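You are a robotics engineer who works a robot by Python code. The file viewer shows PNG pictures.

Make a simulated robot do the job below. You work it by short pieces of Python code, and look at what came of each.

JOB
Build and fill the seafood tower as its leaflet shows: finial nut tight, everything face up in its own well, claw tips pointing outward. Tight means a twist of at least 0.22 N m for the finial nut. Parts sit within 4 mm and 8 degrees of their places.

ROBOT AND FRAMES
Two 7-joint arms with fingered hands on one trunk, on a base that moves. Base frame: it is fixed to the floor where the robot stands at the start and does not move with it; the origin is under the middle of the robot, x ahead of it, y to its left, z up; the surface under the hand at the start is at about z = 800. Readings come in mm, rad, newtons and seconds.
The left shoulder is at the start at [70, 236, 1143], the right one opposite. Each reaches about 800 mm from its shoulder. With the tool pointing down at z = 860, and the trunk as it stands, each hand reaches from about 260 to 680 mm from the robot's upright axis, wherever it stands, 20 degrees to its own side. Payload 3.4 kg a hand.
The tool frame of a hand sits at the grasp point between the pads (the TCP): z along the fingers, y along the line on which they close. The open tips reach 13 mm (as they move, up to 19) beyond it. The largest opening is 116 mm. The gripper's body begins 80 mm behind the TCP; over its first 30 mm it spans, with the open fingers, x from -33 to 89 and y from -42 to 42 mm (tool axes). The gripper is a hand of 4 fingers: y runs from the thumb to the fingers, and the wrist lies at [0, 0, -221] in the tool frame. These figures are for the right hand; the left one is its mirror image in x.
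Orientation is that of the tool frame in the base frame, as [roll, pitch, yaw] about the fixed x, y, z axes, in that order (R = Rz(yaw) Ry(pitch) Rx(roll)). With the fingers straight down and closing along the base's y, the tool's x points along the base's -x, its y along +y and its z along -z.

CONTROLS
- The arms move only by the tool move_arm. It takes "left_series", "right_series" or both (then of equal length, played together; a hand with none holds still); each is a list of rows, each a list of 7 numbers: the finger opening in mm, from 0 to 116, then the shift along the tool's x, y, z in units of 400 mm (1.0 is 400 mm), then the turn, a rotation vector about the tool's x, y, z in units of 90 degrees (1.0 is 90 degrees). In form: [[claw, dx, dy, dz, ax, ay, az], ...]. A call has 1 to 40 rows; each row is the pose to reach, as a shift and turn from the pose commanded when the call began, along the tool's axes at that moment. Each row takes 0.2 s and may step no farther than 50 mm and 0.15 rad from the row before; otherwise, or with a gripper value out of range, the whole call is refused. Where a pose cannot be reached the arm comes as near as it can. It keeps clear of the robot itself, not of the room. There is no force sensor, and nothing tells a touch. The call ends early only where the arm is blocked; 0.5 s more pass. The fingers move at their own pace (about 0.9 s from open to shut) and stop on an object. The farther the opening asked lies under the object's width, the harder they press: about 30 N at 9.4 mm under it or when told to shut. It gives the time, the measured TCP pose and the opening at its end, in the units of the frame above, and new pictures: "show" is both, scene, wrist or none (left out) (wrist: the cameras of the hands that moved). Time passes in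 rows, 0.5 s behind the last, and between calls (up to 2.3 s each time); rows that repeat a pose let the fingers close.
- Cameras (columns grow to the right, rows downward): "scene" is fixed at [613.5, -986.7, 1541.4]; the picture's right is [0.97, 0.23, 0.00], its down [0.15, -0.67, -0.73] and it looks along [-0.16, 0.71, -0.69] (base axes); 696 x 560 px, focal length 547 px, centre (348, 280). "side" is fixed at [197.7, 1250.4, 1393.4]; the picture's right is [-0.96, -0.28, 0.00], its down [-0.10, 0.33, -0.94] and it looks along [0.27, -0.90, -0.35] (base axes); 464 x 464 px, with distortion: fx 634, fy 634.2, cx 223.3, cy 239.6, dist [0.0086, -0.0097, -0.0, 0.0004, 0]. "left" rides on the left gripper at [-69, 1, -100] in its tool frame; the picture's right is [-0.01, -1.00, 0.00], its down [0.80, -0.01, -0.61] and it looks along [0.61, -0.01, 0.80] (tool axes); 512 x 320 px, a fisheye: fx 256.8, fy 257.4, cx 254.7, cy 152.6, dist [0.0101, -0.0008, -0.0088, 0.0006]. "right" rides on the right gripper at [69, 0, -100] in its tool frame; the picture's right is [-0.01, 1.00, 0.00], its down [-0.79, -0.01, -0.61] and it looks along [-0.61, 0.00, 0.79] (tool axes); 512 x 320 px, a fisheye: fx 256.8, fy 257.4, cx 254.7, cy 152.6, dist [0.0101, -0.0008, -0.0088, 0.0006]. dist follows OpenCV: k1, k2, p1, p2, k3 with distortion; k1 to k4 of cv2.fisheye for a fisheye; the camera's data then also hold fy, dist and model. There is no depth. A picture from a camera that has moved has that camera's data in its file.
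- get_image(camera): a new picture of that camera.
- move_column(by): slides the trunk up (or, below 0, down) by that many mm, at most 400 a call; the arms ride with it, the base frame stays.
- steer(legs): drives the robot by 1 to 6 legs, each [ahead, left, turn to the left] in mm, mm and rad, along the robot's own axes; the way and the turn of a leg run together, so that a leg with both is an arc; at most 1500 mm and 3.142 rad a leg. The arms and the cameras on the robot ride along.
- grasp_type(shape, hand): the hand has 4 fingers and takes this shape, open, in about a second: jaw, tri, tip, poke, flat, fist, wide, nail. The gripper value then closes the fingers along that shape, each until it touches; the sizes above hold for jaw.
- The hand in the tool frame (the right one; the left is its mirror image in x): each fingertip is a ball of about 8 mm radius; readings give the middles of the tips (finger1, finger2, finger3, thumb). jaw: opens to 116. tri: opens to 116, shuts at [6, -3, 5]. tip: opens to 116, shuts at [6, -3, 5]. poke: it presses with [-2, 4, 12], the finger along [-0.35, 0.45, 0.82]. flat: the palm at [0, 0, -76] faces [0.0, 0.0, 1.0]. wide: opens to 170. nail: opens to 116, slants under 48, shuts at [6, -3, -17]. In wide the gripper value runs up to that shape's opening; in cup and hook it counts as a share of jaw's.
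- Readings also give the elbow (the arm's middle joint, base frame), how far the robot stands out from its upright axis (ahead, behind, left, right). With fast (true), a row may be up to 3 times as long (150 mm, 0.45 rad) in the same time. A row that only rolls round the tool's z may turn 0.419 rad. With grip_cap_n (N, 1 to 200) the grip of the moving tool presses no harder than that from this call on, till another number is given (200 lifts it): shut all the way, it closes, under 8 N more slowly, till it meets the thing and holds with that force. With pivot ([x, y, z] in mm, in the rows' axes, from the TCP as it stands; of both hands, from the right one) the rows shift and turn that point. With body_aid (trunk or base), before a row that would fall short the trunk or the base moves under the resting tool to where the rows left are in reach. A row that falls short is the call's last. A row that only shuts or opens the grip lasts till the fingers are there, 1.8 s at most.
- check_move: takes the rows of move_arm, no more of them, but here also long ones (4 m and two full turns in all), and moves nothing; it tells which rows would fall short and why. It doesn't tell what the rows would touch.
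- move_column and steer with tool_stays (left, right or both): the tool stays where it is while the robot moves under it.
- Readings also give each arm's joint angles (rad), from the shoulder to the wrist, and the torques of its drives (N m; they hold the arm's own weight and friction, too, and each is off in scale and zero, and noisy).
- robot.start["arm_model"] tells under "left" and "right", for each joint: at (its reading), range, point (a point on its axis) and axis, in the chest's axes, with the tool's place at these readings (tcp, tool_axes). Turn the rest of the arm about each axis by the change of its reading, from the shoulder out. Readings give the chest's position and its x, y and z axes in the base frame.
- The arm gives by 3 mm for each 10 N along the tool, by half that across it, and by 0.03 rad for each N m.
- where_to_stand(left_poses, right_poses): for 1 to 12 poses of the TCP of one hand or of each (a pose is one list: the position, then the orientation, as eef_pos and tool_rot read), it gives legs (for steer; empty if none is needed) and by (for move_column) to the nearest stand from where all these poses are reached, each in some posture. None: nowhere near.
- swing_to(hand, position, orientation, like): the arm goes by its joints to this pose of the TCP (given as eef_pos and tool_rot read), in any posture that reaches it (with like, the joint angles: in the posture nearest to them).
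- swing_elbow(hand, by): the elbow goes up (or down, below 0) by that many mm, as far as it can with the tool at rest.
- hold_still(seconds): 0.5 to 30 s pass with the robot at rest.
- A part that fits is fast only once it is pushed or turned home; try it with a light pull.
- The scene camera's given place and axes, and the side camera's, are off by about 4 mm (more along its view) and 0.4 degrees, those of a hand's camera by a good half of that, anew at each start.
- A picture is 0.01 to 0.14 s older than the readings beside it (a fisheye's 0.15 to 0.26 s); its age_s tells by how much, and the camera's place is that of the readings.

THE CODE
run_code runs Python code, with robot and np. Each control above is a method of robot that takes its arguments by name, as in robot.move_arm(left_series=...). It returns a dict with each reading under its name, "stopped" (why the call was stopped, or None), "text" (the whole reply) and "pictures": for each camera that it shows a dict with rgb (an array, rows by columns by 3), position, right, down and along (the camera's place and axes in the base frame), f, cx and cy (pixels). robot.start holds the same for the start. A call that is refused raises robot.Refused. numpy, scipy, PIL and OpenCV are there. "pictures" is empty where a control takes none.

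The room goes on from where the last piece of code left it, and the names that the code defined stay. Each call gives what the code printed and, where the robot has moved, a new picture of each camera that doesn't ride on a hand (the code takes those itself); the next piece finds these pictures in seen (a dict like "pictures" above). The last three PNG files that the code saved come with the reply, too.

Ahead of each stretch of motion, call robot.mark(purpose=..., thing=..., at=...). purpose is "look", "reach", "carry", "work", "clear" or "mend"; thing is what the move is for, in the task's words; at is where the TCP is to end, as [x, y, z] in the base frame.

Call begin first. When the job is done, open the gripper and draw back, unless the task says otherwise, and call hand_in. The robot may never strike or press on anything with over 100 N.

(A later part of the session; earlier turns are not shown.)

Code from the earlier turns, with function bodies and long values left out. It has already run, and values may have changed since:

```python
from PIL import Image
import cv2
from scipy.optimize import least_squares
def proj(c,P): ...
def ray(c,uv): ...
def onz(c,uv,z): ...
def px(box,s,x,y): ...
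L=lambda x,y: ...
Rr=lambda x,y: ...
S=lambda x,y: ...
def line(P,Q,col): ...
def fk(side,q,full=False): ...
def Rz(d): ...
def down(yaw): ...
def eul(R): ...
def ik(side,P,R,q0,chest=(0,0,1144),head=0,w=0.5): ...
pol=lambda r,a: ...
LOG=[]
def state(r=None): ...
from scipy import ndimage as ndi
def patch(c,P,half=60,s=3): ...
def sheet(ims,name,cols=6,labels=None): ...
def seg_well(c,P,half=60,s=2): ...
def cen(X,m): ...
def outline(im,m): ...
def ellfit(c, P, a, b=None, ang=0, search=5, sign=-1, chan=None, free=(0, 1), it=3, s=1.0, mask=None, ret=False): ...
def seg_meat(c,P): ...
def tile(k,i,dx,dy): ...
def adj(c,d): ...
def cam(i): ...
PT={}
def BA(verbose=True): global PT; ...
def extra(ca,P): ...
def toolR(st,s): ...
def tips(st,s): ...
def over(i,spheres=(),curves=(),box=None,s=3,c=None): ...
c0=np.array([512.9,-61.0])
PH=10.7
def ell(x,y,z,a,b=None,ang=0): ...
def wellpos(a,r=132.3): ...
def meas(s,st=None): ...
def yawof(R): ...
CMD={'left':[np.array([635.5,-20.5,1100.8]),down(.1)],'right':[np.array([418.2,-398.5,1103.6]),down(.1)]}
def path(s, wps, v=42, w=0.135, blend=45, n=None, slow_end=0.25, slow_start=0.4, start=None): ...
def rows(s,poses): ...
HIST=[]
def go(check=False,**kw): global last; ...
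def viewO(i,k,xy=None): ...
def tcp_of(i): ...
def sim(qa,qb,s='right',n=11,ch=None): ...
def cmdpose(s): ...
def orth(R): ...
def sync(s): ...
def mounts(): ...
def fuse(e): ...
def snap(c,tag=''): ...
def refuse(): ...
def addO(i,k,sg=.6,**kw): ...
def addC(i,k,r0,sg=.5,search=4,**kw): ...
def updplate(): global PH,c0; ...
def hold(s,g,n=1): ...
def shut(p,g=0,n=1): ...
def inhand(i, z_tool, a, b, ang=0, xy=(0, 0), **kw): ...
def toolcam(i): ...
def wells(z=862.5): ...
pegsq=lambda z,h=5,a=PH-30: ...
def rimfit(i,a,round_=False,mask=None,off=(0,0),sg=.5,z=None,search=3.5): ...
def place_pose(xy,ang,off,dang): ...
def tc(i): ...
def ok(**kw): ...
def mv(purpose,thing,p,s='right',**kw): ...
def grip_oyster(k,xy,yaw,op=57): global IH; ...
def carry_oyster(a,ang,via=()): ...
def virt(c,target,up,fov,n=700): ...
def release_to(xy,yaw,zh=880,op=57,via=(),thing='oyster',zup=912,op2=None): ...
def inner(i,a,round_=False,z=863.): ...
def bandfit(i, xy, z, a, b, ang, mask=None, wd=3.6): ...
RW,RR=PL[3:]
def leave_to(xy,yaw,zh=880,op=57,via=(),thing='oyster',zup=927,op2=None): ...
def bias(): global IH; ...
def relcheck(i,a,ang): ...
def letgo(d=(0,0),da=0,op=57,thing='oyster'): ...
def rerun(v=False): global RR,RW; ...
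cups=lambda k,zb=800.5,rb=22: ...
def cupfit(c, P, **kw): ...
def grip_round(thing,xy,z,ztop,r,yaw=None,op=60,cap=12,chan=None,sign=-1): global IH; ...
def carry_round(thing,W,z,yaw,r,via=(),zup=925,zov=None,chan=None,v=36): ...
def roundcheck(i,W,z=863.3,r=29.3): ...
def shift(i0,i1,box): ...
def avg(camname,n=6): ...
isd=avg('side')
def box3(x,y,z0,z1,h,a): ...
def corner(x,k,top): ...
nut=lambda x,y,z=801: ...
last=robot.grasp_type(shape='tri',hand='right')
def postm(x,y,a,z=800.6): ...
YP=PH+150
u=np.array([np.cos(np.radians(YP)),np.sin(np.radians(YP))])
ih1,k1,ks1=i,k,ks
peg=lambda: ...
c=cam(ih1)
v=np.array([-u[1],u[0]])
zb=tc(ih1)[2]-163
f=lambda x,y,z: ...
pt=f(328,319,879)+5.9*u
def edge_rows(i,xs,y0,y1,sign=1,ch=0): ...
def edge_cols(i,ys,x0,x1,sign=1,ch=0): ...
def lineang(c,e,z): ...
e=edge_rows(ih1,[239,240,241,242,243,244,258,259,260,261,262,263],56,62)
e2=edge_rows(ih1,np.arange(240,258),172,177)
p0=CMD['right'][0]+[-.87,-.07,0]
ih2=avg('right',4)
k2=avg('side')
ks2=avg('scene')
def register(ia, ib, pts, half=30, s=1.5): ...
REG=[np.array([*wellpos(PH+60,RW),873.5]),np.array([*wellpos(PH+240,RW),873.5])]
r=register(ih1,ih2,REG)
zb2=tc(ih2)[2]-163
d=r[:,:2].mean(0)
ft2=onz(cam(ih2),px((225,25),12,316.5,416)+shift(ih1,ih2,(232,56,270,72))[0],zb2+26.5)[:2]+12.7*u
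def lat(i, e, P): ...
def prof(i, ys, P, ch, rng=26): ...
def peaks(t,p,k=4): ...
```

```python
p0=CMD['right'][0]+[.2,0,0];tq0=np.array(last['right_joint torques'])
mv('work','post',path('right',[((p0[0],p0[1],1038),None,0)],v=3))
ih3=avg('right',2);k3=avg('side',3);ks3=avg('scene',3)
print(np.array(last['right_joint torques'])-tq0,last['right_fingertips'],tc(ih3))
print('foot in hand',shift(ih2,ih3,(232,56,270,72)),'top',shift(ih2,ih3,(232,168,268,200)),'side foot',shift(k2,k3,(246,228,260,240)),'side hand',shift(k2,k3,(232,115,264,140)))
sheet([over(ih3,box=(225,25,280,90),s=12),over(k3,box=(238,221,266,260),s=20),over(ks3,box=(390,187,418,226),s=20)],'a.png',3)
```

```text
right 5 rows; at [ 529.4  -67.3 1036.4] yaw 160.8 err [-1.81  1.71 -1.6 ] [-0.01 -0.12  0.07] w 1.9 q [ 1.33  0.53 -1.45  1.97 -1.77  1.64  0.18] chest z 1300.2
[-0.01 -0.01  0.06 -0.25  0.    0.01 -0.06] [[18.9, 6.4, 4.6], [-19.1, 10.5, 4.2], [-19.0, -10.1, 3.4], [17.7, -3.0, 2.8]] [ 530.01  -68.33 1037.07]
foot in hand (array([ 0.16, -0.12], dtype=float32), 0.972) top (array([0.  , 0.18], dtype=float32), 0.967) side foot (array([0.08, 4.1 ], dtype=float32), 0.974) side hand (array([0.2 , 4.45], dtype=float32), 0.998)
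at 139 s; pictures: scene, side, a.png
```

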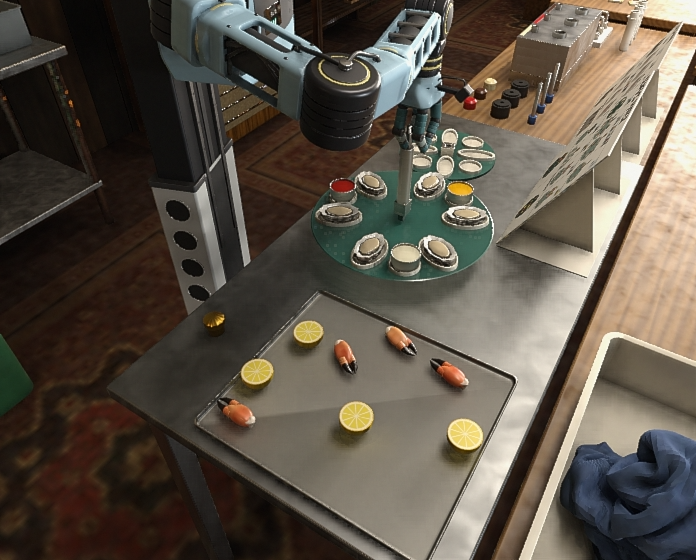

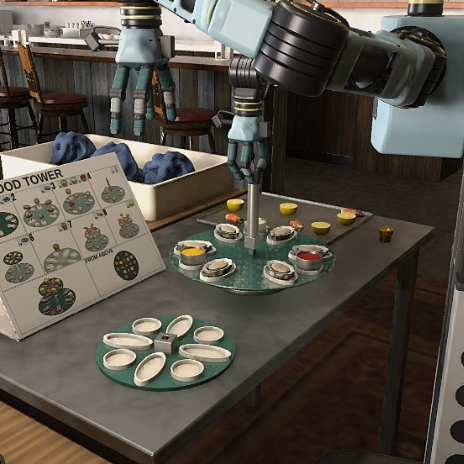

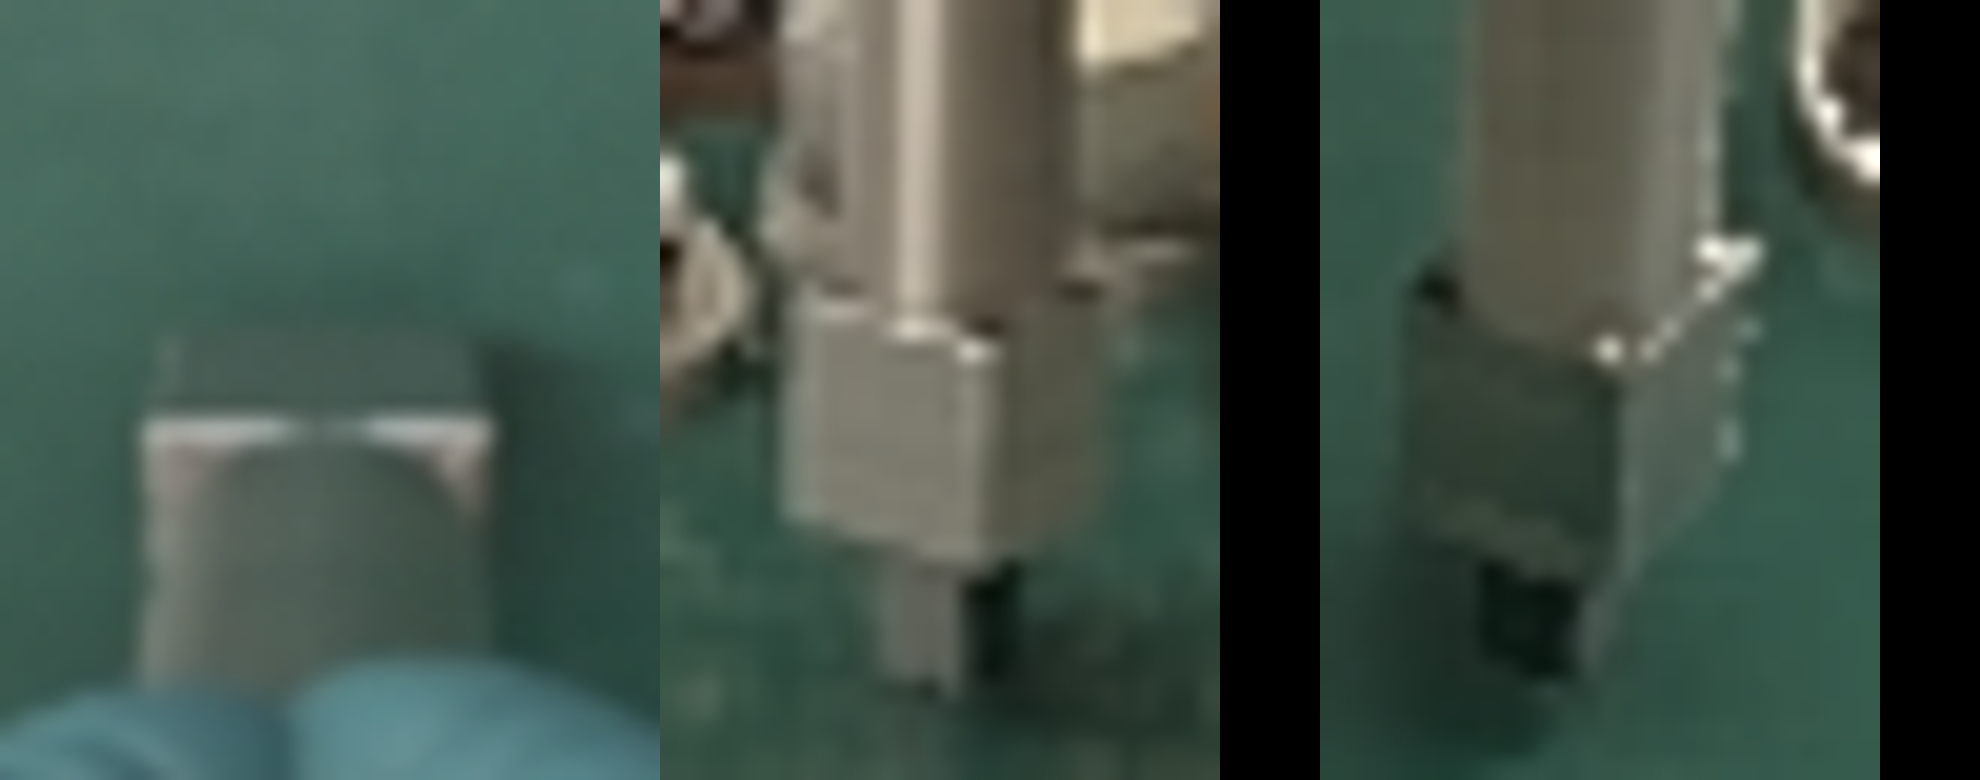

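```python
p0=CMD['right'][0].copy();tq0=np.array(last['right_joint torques'])
mv('work','post',path('right',[((p0[0],p0[1],1016),None,0)],v=5,slow_end=.3))
ih4=avg('right',2);k4=avg('side',3);ks4=avg('scene',3)
print(np.array(last['right_joint torques'])-tq0,last['right_fingertips'],tc(ih4))
print('foot in hand',shift(ih2,ih4,(232,56,270,72)),'top',shift(ih2,ih4,(232,168,268,200)))
m=box3(*c0,855,881.5,12.8,YP)
sheet([over(ih4,box=(185,35,315,215),s=4.3),over(k4,curves=m,box=(238,221,266,260),s=20),over(ks4,curves=m,box=(390,187,418,226),s=20)],'a.png',3)
```

```text
right 7 rows; at [ 530.   -68.6 1017.5] yaw 160.8 err [-1.21  0.41  1.5 ] [ 0.1  -0.16  0.07] w 2.4 q [ 1.3   0.54 -1.48  1.96 -1.81  1.61  0.18] chest z 1300.2
[-2.51  0.18 -2.44 -0.29  0.17  0.02 -0.01] [[18.9, 6.4, 4.6], [-19.1, 10.5, 4.2], [-19.0, -10.1, 3.4], [17.7, -3.0, 2.8]] [ 530.12  -68.56 1017.69]
foot in hand (array([ 0.05, -0.02], dtype=float32), 0.979) top (array([-0.11,  0.19], dtype=float32), 0.865)
at 141 s; pictures: scene, side, a.png
```

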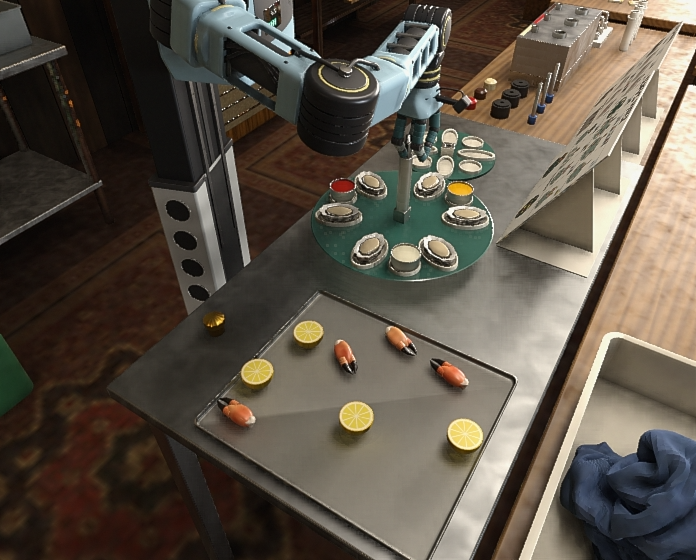

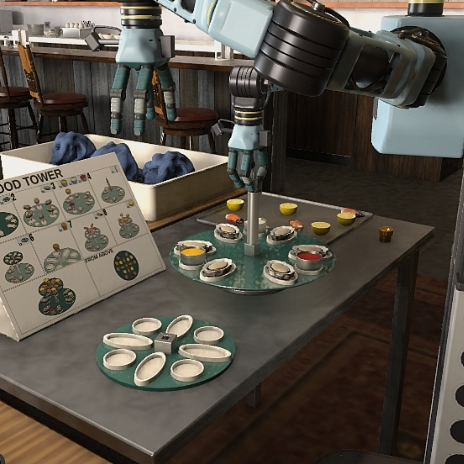

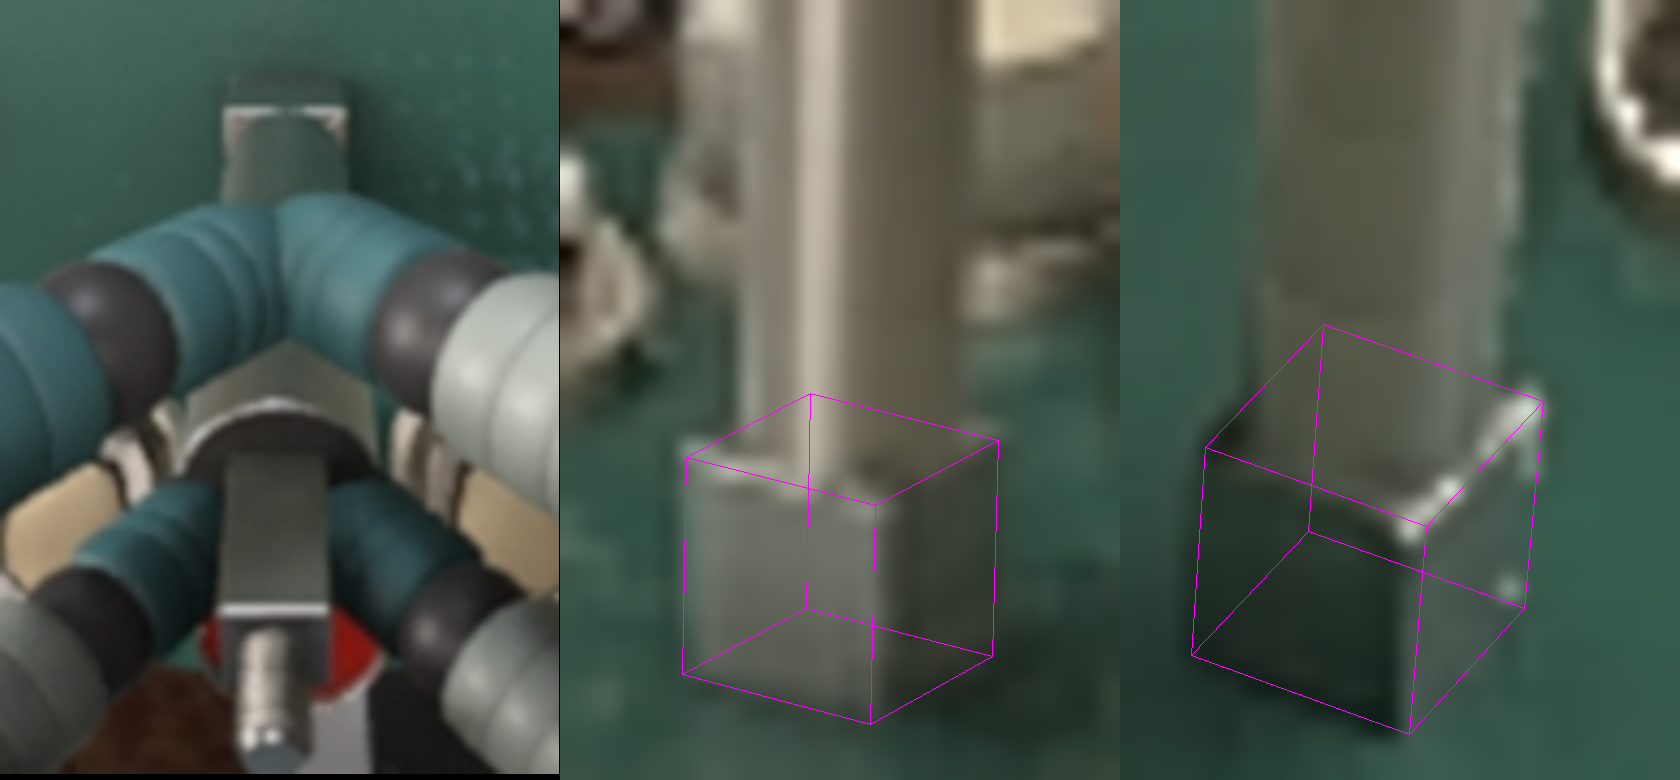

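```python
p0=CMD['right'][0].copy();R=CMD['right'][1]
mv('work','post',[(np.array([p0[0],p0[1],z]),R,0) for z in (1014,1012.5,1012.5)])
print(np.array(last['right_joint torques'])-tq0)
k5=avg('side',3);ih5=avg('right',2);print('side foot',shift(k4,k5,(244,240,262,252)),'hand',shift(k4,k5,(232,130,264,150)),'in hand',shift(ih4,ih5,(232,168,268,200)))
mv('work','post',[(np.array([p0[0],p0[1],z]),R,0) for z in (1016,1019,1021.5,1021.5)])
print(np.array(last['right_joint torques'])-tq0)
k6=avg('side',3);ih6=avg('right',2);print('side foot',shift(k4,k6,(244,240,262,252)),'hand',shift(k4,k6,(232,130,264,150)),'plate',shift(k4,k6,(200,258,300,285)),'in hand',shift(ih4,ih6,(232,168,268,200)))
sheet([over(k,box=(238,221,266,265),s=18) for k in (k4,k5,k6)],'a.png',3)
```

```text
right 3 rows; at [ 530.2  -68.6 1017.3] yaw 160.8 err [-1.01  0.41  4.8 ] [ 0.14 -0.05  0.07] w 2.2 q [ 1.29  0.54 -1.48  1.96 -1.81  1.61  0.17] chest z 1300.2
[-4.93  0.47 -5.04 -0.52  0.08  0.01 -0.01]
side foot (array([-0.01, -0.  ], dtype=float32), 0.999) hand (array([-0.19,  0.07], dtype=float32), 0.996) in hand (array([-0.19,  0.43], dtype=float32), 0.963)
right 4 rows; at [ 528.9  -67.7 1020.1] yaw 160.7 err [-2.31  1.31 -1.4 ] [ 0.01 -0.07  0.01] w 2.2 q [ 1.3   0.53 -1.48  1.97 -1.81  1.61  0.18] chest z 1300.0
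[ 0.75 -0.92  0.23  0.02  0.14  0.13  0.06]
side foot (array([ 0.27, -0.86], dtype=float32), 0.985) hand (array([ 0.05, -1.18], dtype=float32), 0.993) plate (array([0.  , 0.01], dtype=float32), 0.999) in hand (array([-0.07,  0.12], dtype=float32), 0.967)
at 143 s; pictures: scene, side, a.png
```

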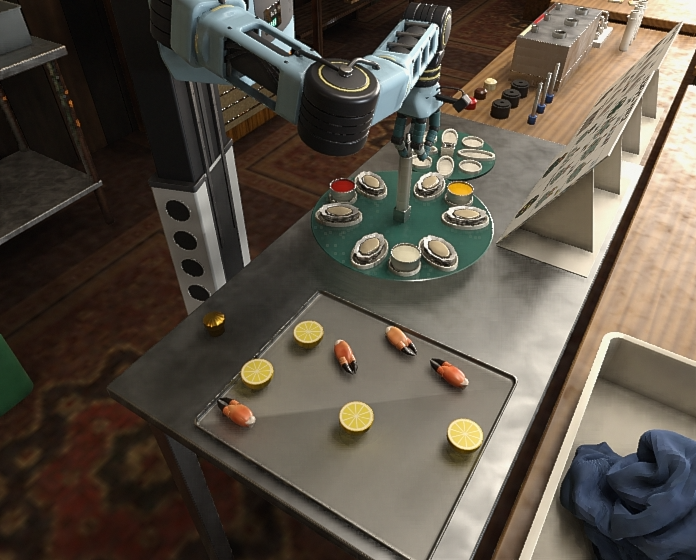

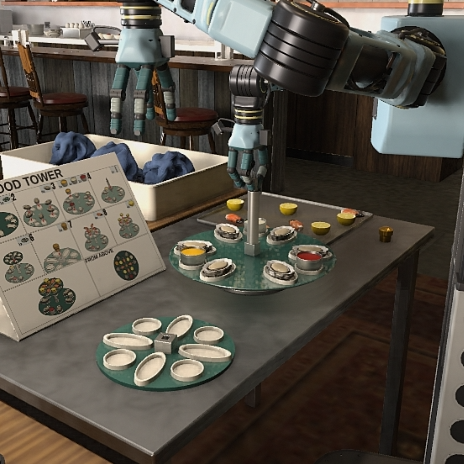

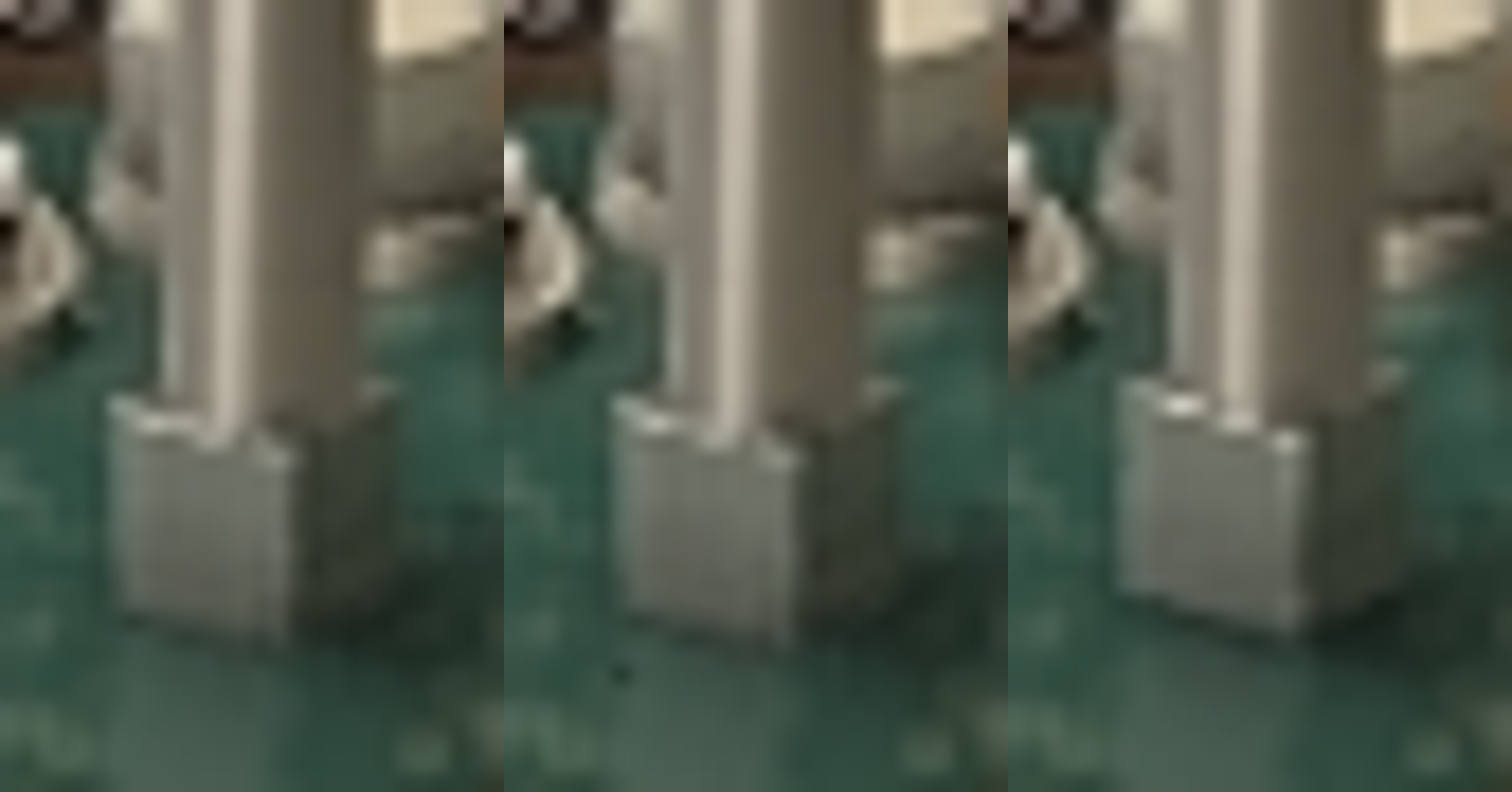

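```python
for nm,i_,z0 in (('hover',k2,882),('in 5',k3,874),('seat',k4,855),('press',k5,855),('pull',k6,857)):
    t,p,n=prof(i_,np.arange(z0+2,z0+16,.5),c0,(1,0,0));a=[(float(a),float(b)) for a,b in peaks(t,p,3)]
    t,p,n=prof(i_,np.arange(z0+125,z0+140,.5),c0,(1,0,0),17);b=[(float(a),float(b)) for a,b in peaks(t,p,4)]
    print(nm,a,b)
for nm,i_ in (('in5',ih3),('seat',ih4),('press',ih5),('pull',ih6)):
    print(nm,shift(ih2,i_,(232,56,270,72)),edge_rows(i_,[240,242,260,262],56,62)[:,1],edge_rows(i_,[242,246,250,254],172,178)[:,1])
sheet([over(k,box=(228,40,274,75),s=14) for k in (ih4,ih5,ih6)],'a.png',3)
for h in HIST[-6:]:print(h[1],h[3]['right_eef_pos'],h[3]['right_joint torques'])
```

```text
hover [(-25.3, -13.6), (-18.3, 28.2), (4.7, -20.2)] [(-12.1, 38.4), (-9.4, -17.4), (-5.9, 43.0), (-2.4, -42.8)]
in 5 [(-18.3, 26.1), (4.9, -15.4), (18.9, -5.8)] [(-12.0, 44.0), (-9.2, -17.5), (-5.7, 41.2), (-2.3, -40.1)]
seat [(-21.1, -3.5), (-17.8, 16.6), (4.9, -17.4)] [(-11.6, 31.3), (-8.9, -14.8), (-5.3, 40.3), (-1.8, -38.0)]
press [(-21.1, -3.8), (-17.9, 16.8), (4.9, -16.6)] [(-11.6, 30.1), (-8.9, -14.4), (-5.4, 39.0), (-1.9, -38.6)]
pull [(-21.1, -4.0), (-18.0, 18.7), (5.0, -16.0)] [(-11.6, 28.2), (-8.7, -11.9), (-5.1, 40.9), (-1.6, -34.9)]
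in5 (array([ 0.16, -0.12], dtype=float32), 0.972) [59.35 59.35 59.3  59.25] [175.05 175.05 175.   175.05]
seat (array([ 0.05, -0.02], dtype=float32), 0.979) [59.35 59.35 59.25 59.3 ] [175.05 175.   175.   175.05]
press (array([ 0.39, -0.47], dtype=float32), 0.914) [58.5  58.55 58.7  58.7 ] [175.9  175.55 175.3  175.1 ]
pull (array([-0.29, -0.55], dtype=float32), 0.953) [58.8  58.75 58.45 58.45] [175.5  175.4  175.05 175.  ]
[ 531.88  -68.94 1076.  ] [531.1, -66.0, 1075.2] [11.24, 0.27, 6.88, 0.96, 0.04, -0.09, 0.01]
[ 531.01  -69.01 1046.  ] [529.9, -68.9, 1045.0] [11.1, 0.68, 6.75, 1.31, -0.03, -0.08, 0.05]
[ 531.21  -69.01 1038.  ] [529.4, -67.3, 1036.4] [11.09, 0.67, 6.81, 1.06, -0.03, -0.07, -0.01]
[ 531.21  -69.01 1016.  ] [530.0, -68.6, 1017.5] [8.58, 0.85, 4.37, 0.77, 0.14, -0.05, -0.02]
[ 531.21  -69.01 1012.5 ] [530.2, -68.6, 1017.3] [6.16, 1.14, 1.77, 0.54, 0.05, -0.06, -0.02]
[ 531.21  -69.01 1021.5 ] [528.9, -67.7, 1020.1] [11.84, -0.25, 7.04, 1.08, 0.11, 0.06, 0.05]
at 143 s; pictures: a.png
```

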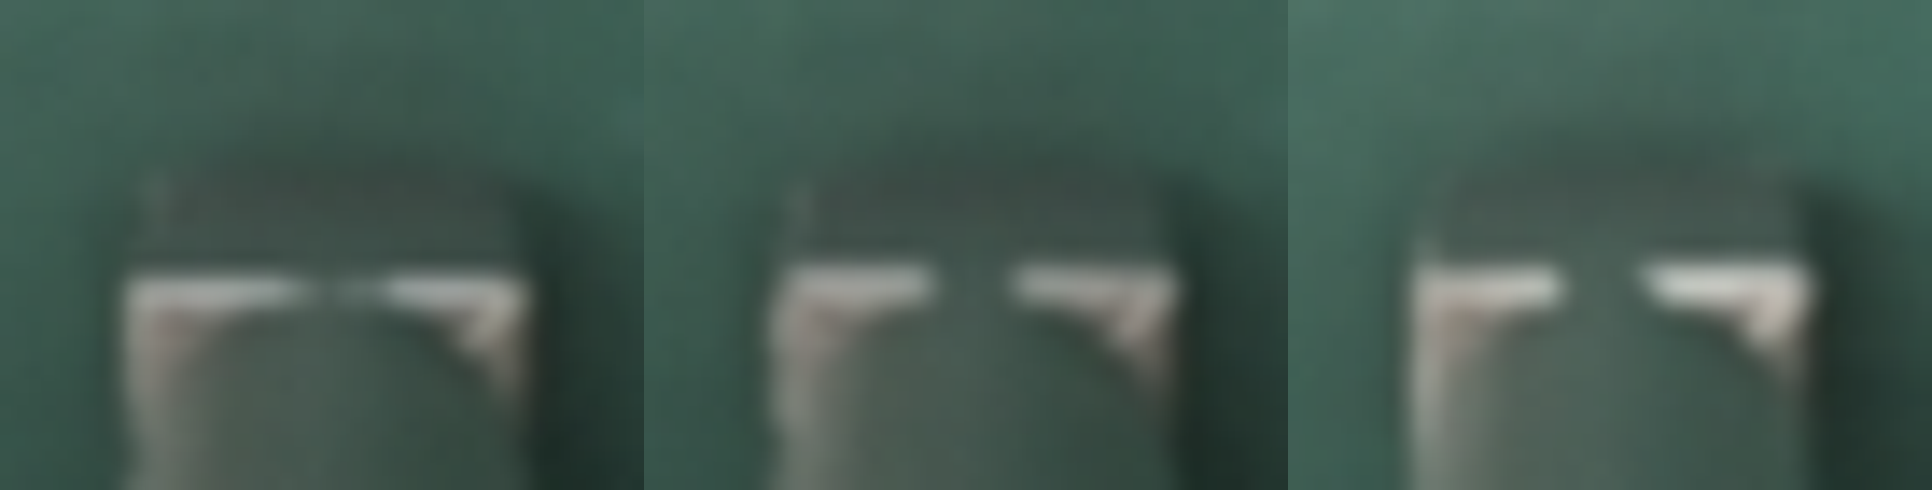

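```python
mv('work','post',[(np.array([p0[0],p0[1],z]),R,0) for z in (1018,1014.5,1011,1008,1006.5,1006.5)])
print(np.array(last['right_joint torques'])-tq0,last['right_fingertips'])
k7=avg('side',3);ih7=avg('right',2);print('side foot',shift(k4,k7,(244,240,262,252)),'hand',shift(k4,k7,(232,130,264,150)),'in hand',shift(ih4,ih7,(232,168,268,200)))
sheet([over(k,box=(228,140,278,265),s=7) for k in (k4,k7)]+[over(ih7,box=(185,35,315,215),s=4.8)],'a.png',3)
```

```text
right 6 rows; at [ 530.1  -68.6 1017.8] yaw 160.8 err [-1.11  0.41 11.3 ] [0.33 0.31 0.07] w 2.9 q [ 1.29  0.53 -1.48  1.94 -1.81  1.6   0.16] chest z 1300.0
[-9.19 -0.26 -9.56 -1.72 -0.2  -0.35  0.02] [[18.9, 6.4, 4.6], [-19.1, 10.5, 4.2], [-18.8, -10.1, 4.1], [17.7, -3.0, 2.8]]
side foot (array([0.01, 0.05], dtype=float32), 0.997) hand (array([-0.31,  0.26], dtype=float32), 0.983) in hand (array([-0.29,  0.93], dtype=float32), 0.967)
at 144 s; pictures: scene, side, a.png
```

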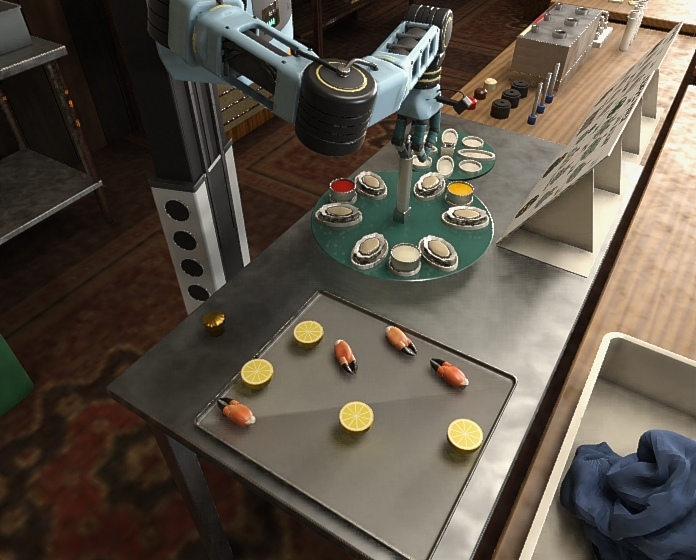

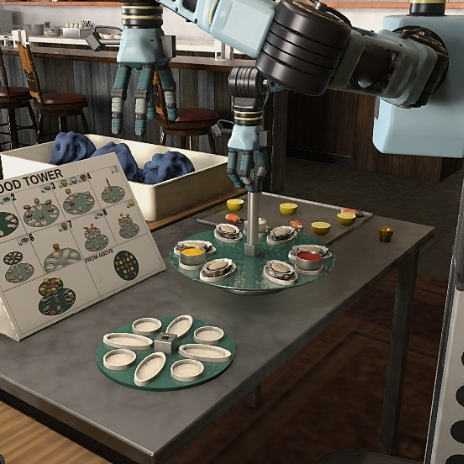

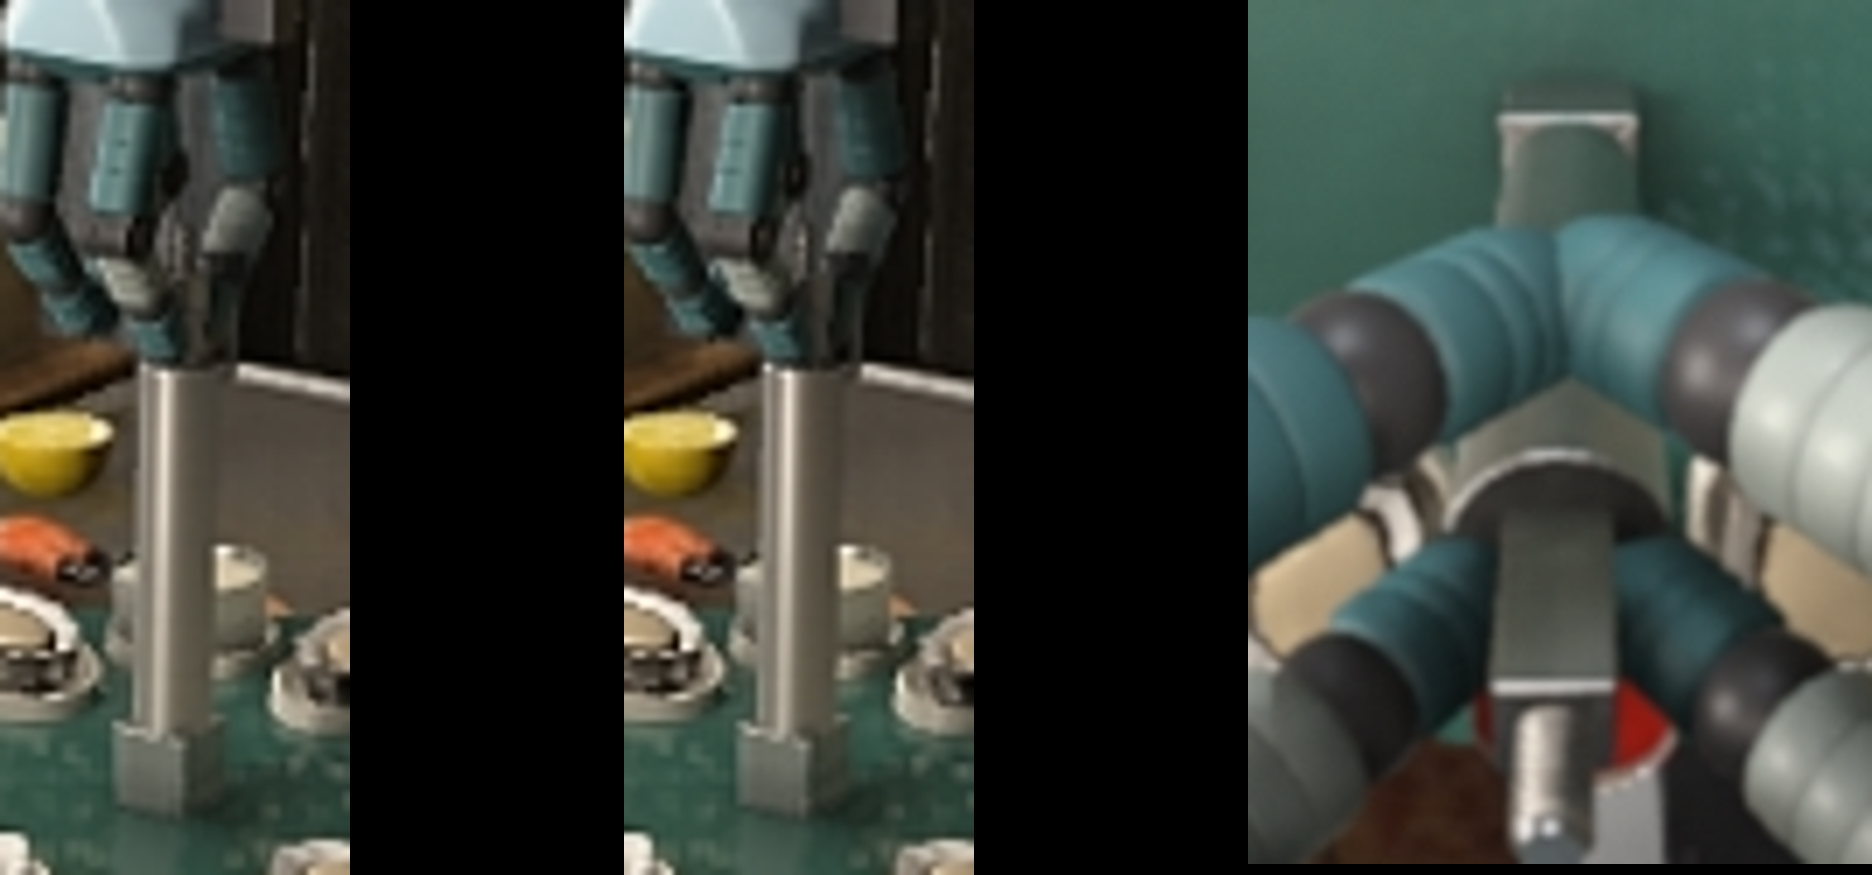

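```python
mv('work','post',[(np.array([p0[0],p0[1],z]),R,0) for z in (1011,1016,1019,1021,1021)])
print(np.array(last['right_joint torques'])-tq0)
k8=avg('side',3);print('side foot',shift(k4,k8,(244,240,262,252)),'hand',shift(k4,k8,(232,130,264,150)),'plate',shift(k4,k8,(200,258,300,285)))
sheet([over(k,box=(238,221,266,265),s=18) for k in (k4,k7,k8)],'a.png',3)
```

```text
right 5 rows; at [ 530.4  -68.5 1020.1] yaw 160.8 err [-0.81  0.51 -0.9 ] [ 0.01 -0.07  0.07] w 2.8 q [ 1.3   0.54 -1.48  1.96 -1.81  1.61  0.18] chest z 1300.4
[ 0.66 -0.15  0.03  0.53  0.02  0.1   0.04]
side foot (array([-0.04, -0.71], dtype=float32), 0.994) hand (array([-0.19, -0.7 ], dtype=float32), 0.993) plate (array([0.02, 0.02], dtype=float32), 0.997)
at 145 s; pictures: scene, side, a.png
```

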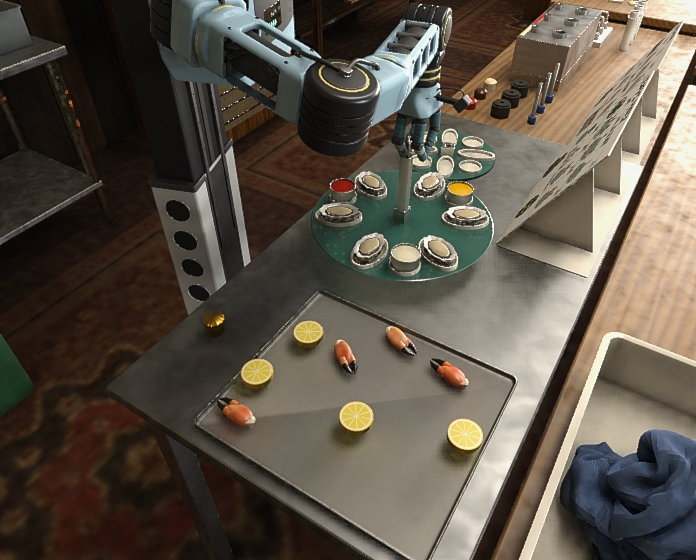

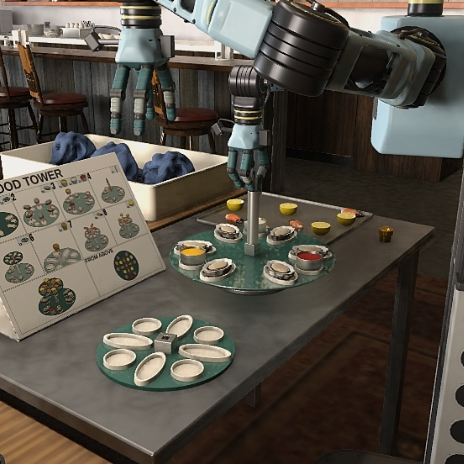

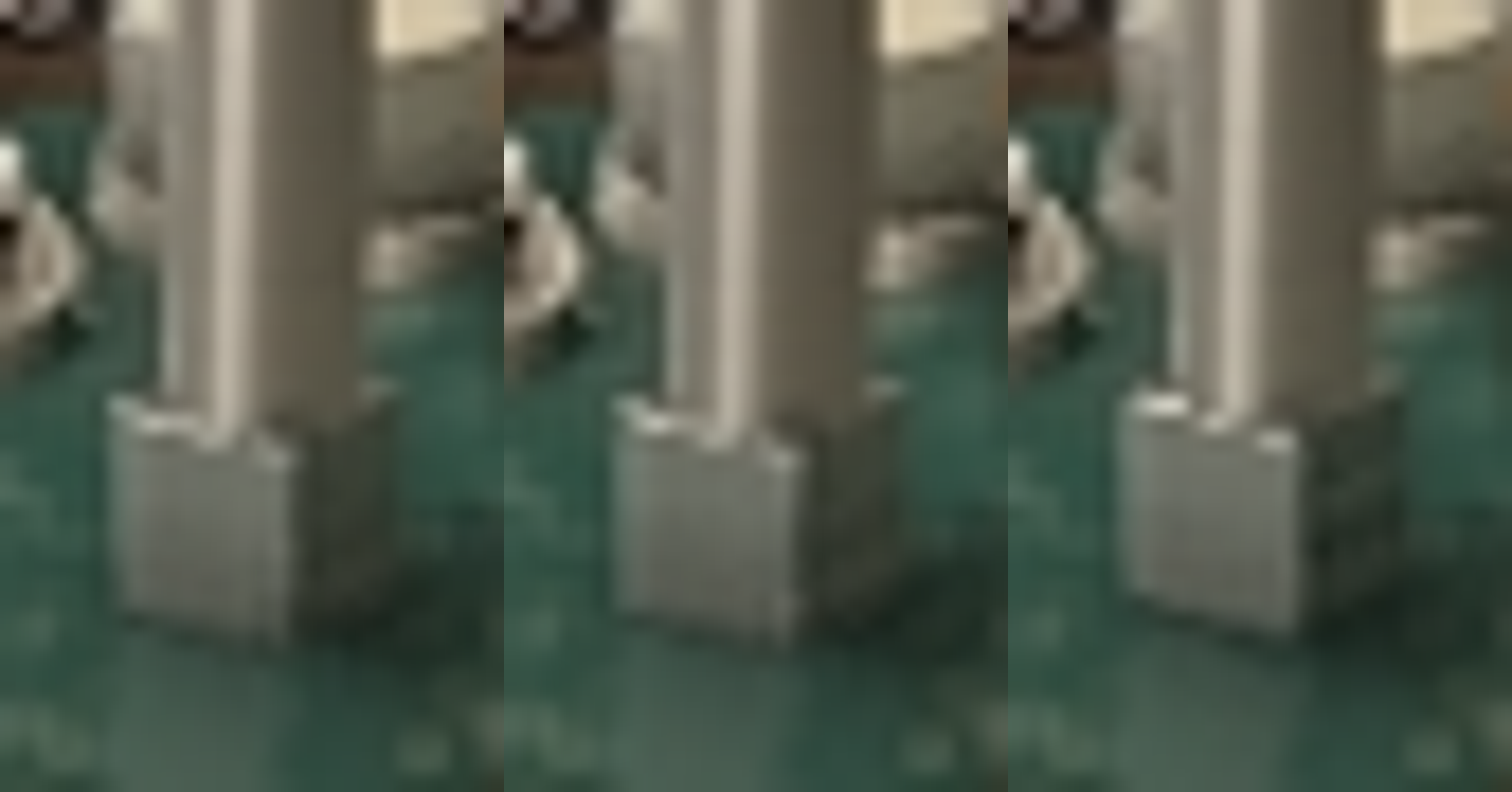

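```python
mv('work','post',[(np.array([p0[0],p0[1],z]),R,0) for z in (1019,1017.5)]+[(np.array([p0[0],p0[1],1017.5]),R,40)])
k9=avg('side',3);print('side foot',shift(k4,k9,(244,240,262,252)),'top',shift(k4,k9,(244,195,262,225)))
ip9=avg('right',2)
il=[n for n,e in enumerate(LOG) if e['cam']=='left'];print(il)
pk=[(7,px((245,15),10,*p),1) for p in [(164,156),(414,156),(404,389),(166,389)]]
pk+=[(isd,px((145,322),14,x-600,y),t) for (x,y),t in [((729,254),1),((962,294),1),((1046,180),1),((822,148),1),((962,446),0)]]
pk+=[(4,px((52,62),14,x,y-560),t) for (x,y),t in [((113,722),1),((283,680),1),((345,921),1),((172,942),1),((362,642),0),((422,812),0)]]
x0=np.array([580.5,312,1,16.5,807,828])
ks=[np.argmin([np.linalg.norm(proj(cam(i),corner(x0,k,t))[0]-uv) for k in range(4)]) for i,uv,t in pk]
s=least_squares(lambda x:np.concatenate([proj(cam(i),corner(x,k,t))[0]-uv for (i,uv,t),k in zip(pk,ks)]),x0);print(s.x,s.fun.round(1));HB=s.x
print({k:PT[k] for k in PT if k[0] in 'st' or k=='hubtop'})
def splate(x,y,a,z,RT=73.5,RS=88):
    # z: top of the hub
    f=lambda r,b:(x+r*np.cos(np.radians(a+b)),y+r*np.sin(np.radians(a+b)))
    return [ell(*f(RT,90*k),z-12,49,22.5,a+90*k) for k in range(4)]+[ell(*f(RS,45+90*k),z-12,29) for k in range(4)]+[ell(x,y,z-20,124)]+box3(x,y,z-20,z,HB[3],a)
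m=splate(*HB[:3],HB[5])
sheet([over(isd,curves=m,box=(90,310,245,400),s=9),over(7,curves=m,box=(175,0,370,120),s=7)],'a.png',1)
```

```text
right 3 rows; at [ 532.3  -68.9 1016.2] yaw 160.8 err [ 1.09  0.11 -1.3 ] [ 0.03 -0.01  0.07] w 39.0 q [ 1.29  0.53 -1.48  1.95 -1.81  1.61  0.17] chest z 1300.5
side foot (array([-0.12, -0.05], dtype=float32), 0.987) top (array([-0.24, -0.01], dtype=float32), 0.99)
[2, 4, 7, 36]
[579.47 312.08   1.29  15.8  807.19 828.92] [ 0.4  0.1 -0.4  0.4 -0.1 -0.2  0.2 -0.4 -0.2  0.5 -0.1  0.1 -0.2 -0.2 -0.6 -0.2  0.2 -0.  -0.3  0.1 -0.4  0.6 -0.1 -0.7  0.3 -0.2  0.5 -1.1  0.5  2.3]
{'hubtop': array([579.85, 311.42, 827.69]), 's135': array([516.78, 374.04, 812.36]), 's225': array([518.65, 249.41, 813.14]), 's315': array([642.26, 252.85, 810.92]), 's45': array([641.07, 376.52, 812.29]), 't180': array([506.07, 311.55, 812.46]), 't270': array([580.4 , 238.78, 811.26])}
at 147 s; pictures: scene, side, a.png
```

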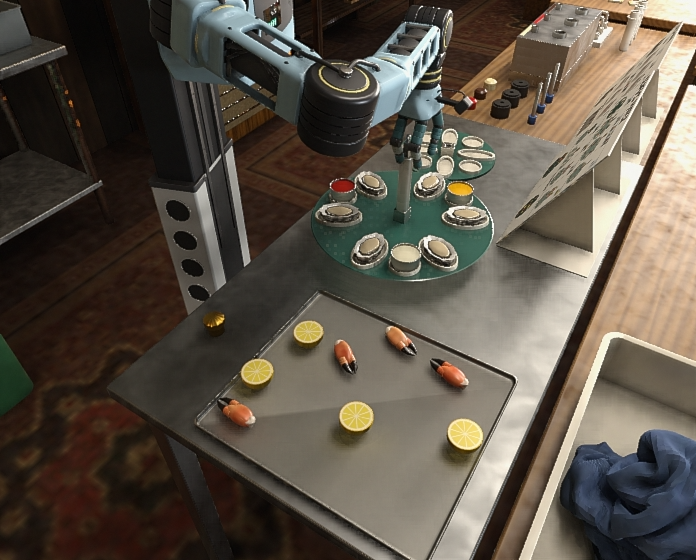

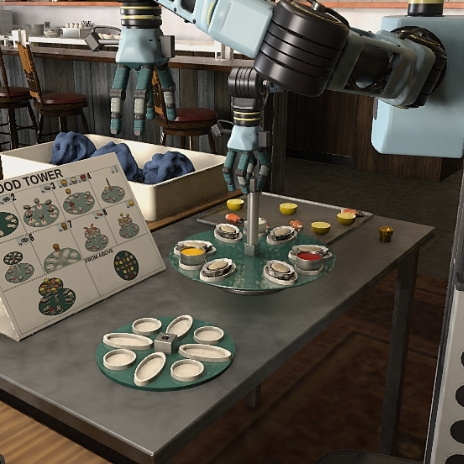

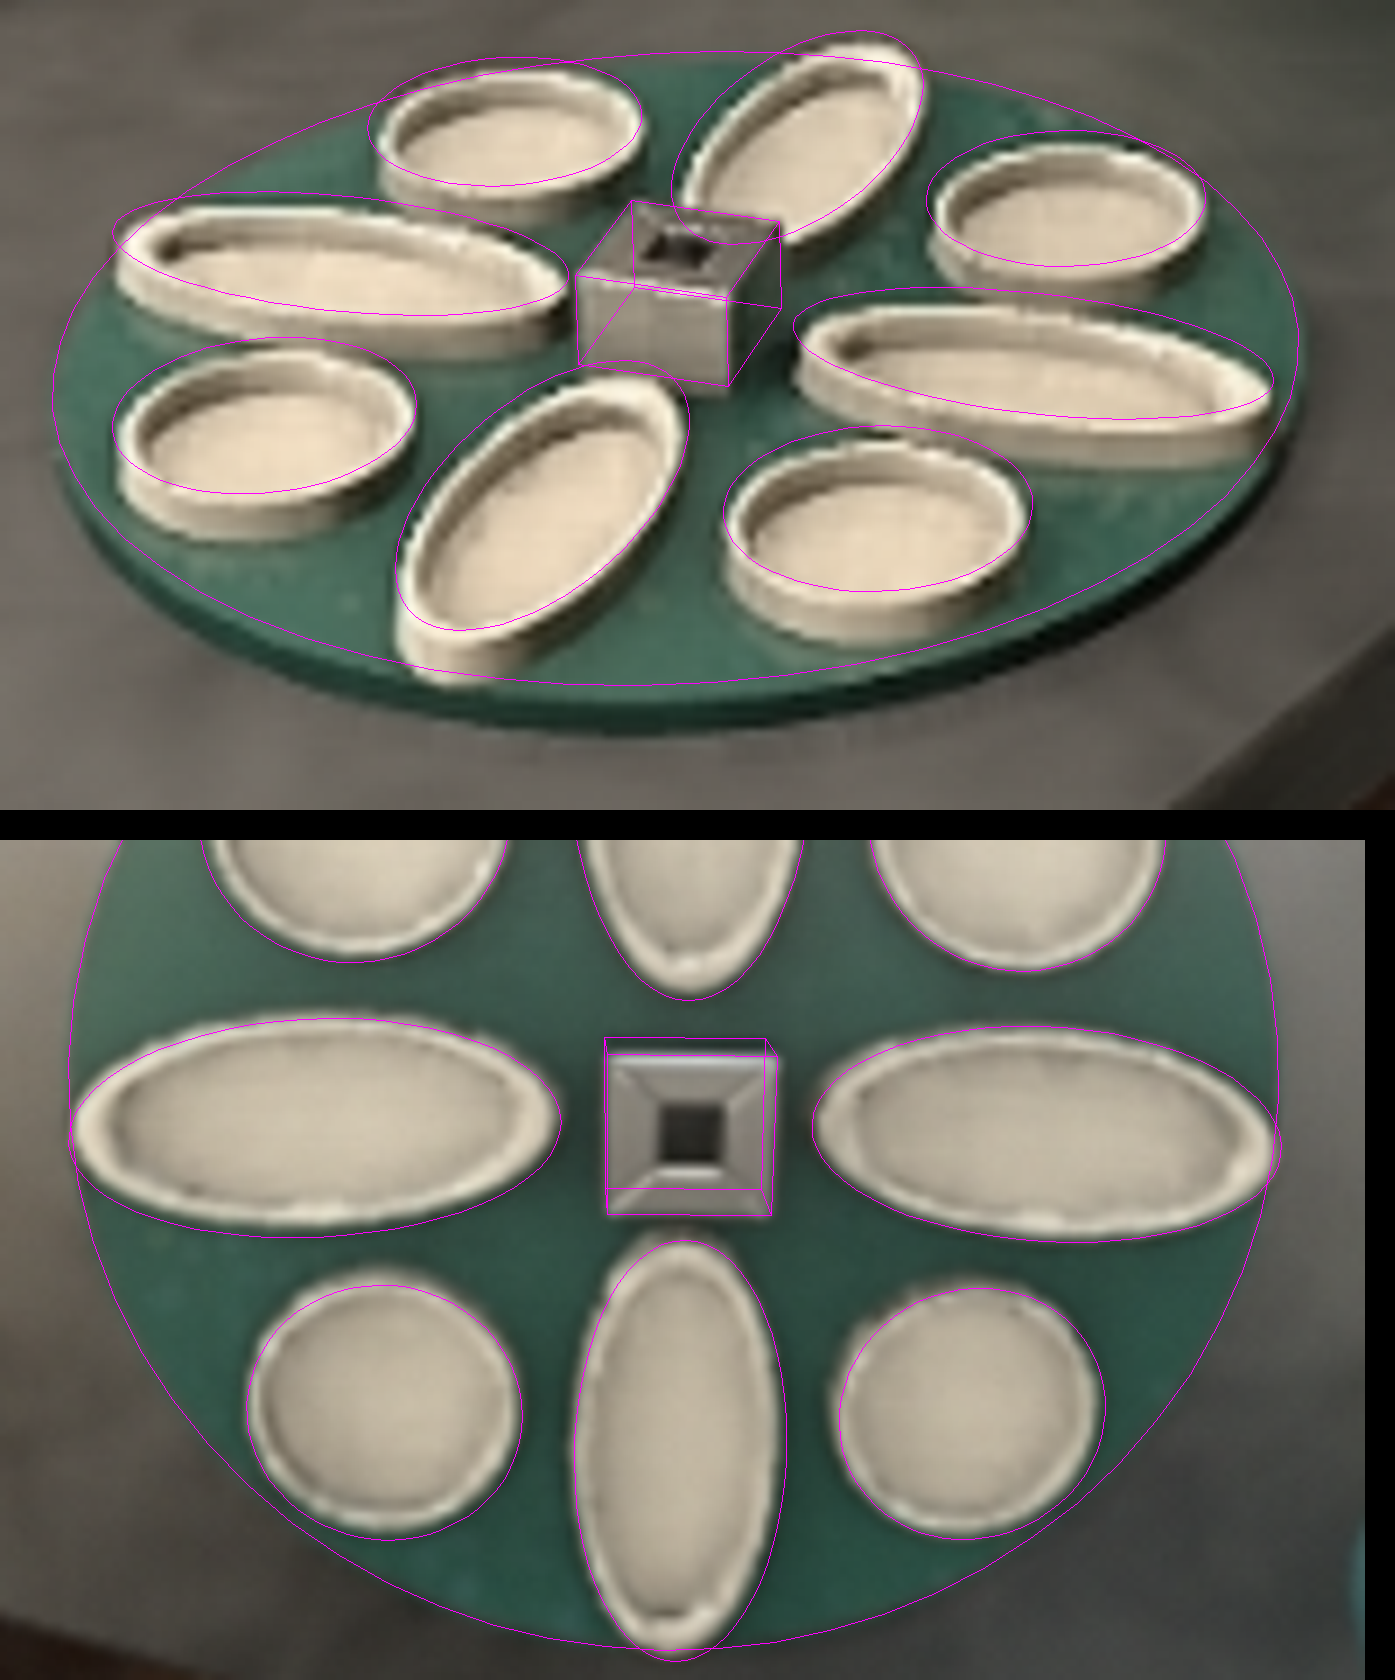

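```python
p0=CMD['right'][0];NUT=np.array([234.5,-399.7])
wr=[((p0[0],p0[1],1090),None,40),((500,-260,1050),down(185),42),((380,-400,930),down(215),42),((NUT[0]+15,NUT[1],885),down(235),42),((*NUT,872),None,42)]
wl=[((HB[0],HB[1],920),down(46.3),44),((HB[0],HB[1],872),None,42)]
pr_=path('right',wr,blend=45);pl_=path('left',wl,n=len(pr_))
print(len(pr_),len(pl_),ok(right=pr_,left=pl_))
robot.mark(purpose='reach',thing='small plate and finial nut',at=[HB[0],HB[1],872])
assert ok(right=pr_,left=pl_)
go(right=pr_,left=pl_)
ihub=avg('left',2);inut=avg('right',2)
def splate(x,y,a,z,RT=73.5,RS=88):
    f=lambda r,b:(x+r*np.cos(np.radians(a+b)),y+r*np.sin(np.radians(a+b)))
    return [ell(*f(RT,90*k),z-14.2,48.5,22,a+90*k) for k in range(4)]+[ell(*f(RS,45+90*k),z-14.2,28.5) for k in range(4)]+[ell(x,y,z-22.3,124)]+box3(x,y,z-22.3,z,16,a)
Image.fromarray(over(ihub,[(q,7) for q in tips(last,'left')],curves=splate(*HB[:3],829),s=2.8)).save('a.png')
Image.fromarray(over(inut,curves=nut(*NUT),s=2.5)).save('b.png')
```

```text
17 17 True
left 17 rows; at [580.2 312.1 870.9] yaw 46.0 err [ 0.73  0.02 -1.1 ] [ 0.1  -0.14 -0.26] w 42.5 q [ 1.29  1.07 -1.87  1.65 -1.78  1.04 -0.11] chest z 1302.7
right 17 rows; at [ 234.3 -400.   871.1] yaw -124.8 err [-0.2 -0.3 -0.9] [0.07 0.2  0.18] w 42.0 q [ 0.8   2.02 -2.15  2.42 -2.65  0.59 -1.63] chest z 1302.7
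at 152 s; pictures: scene, side, a.png, b.png
```

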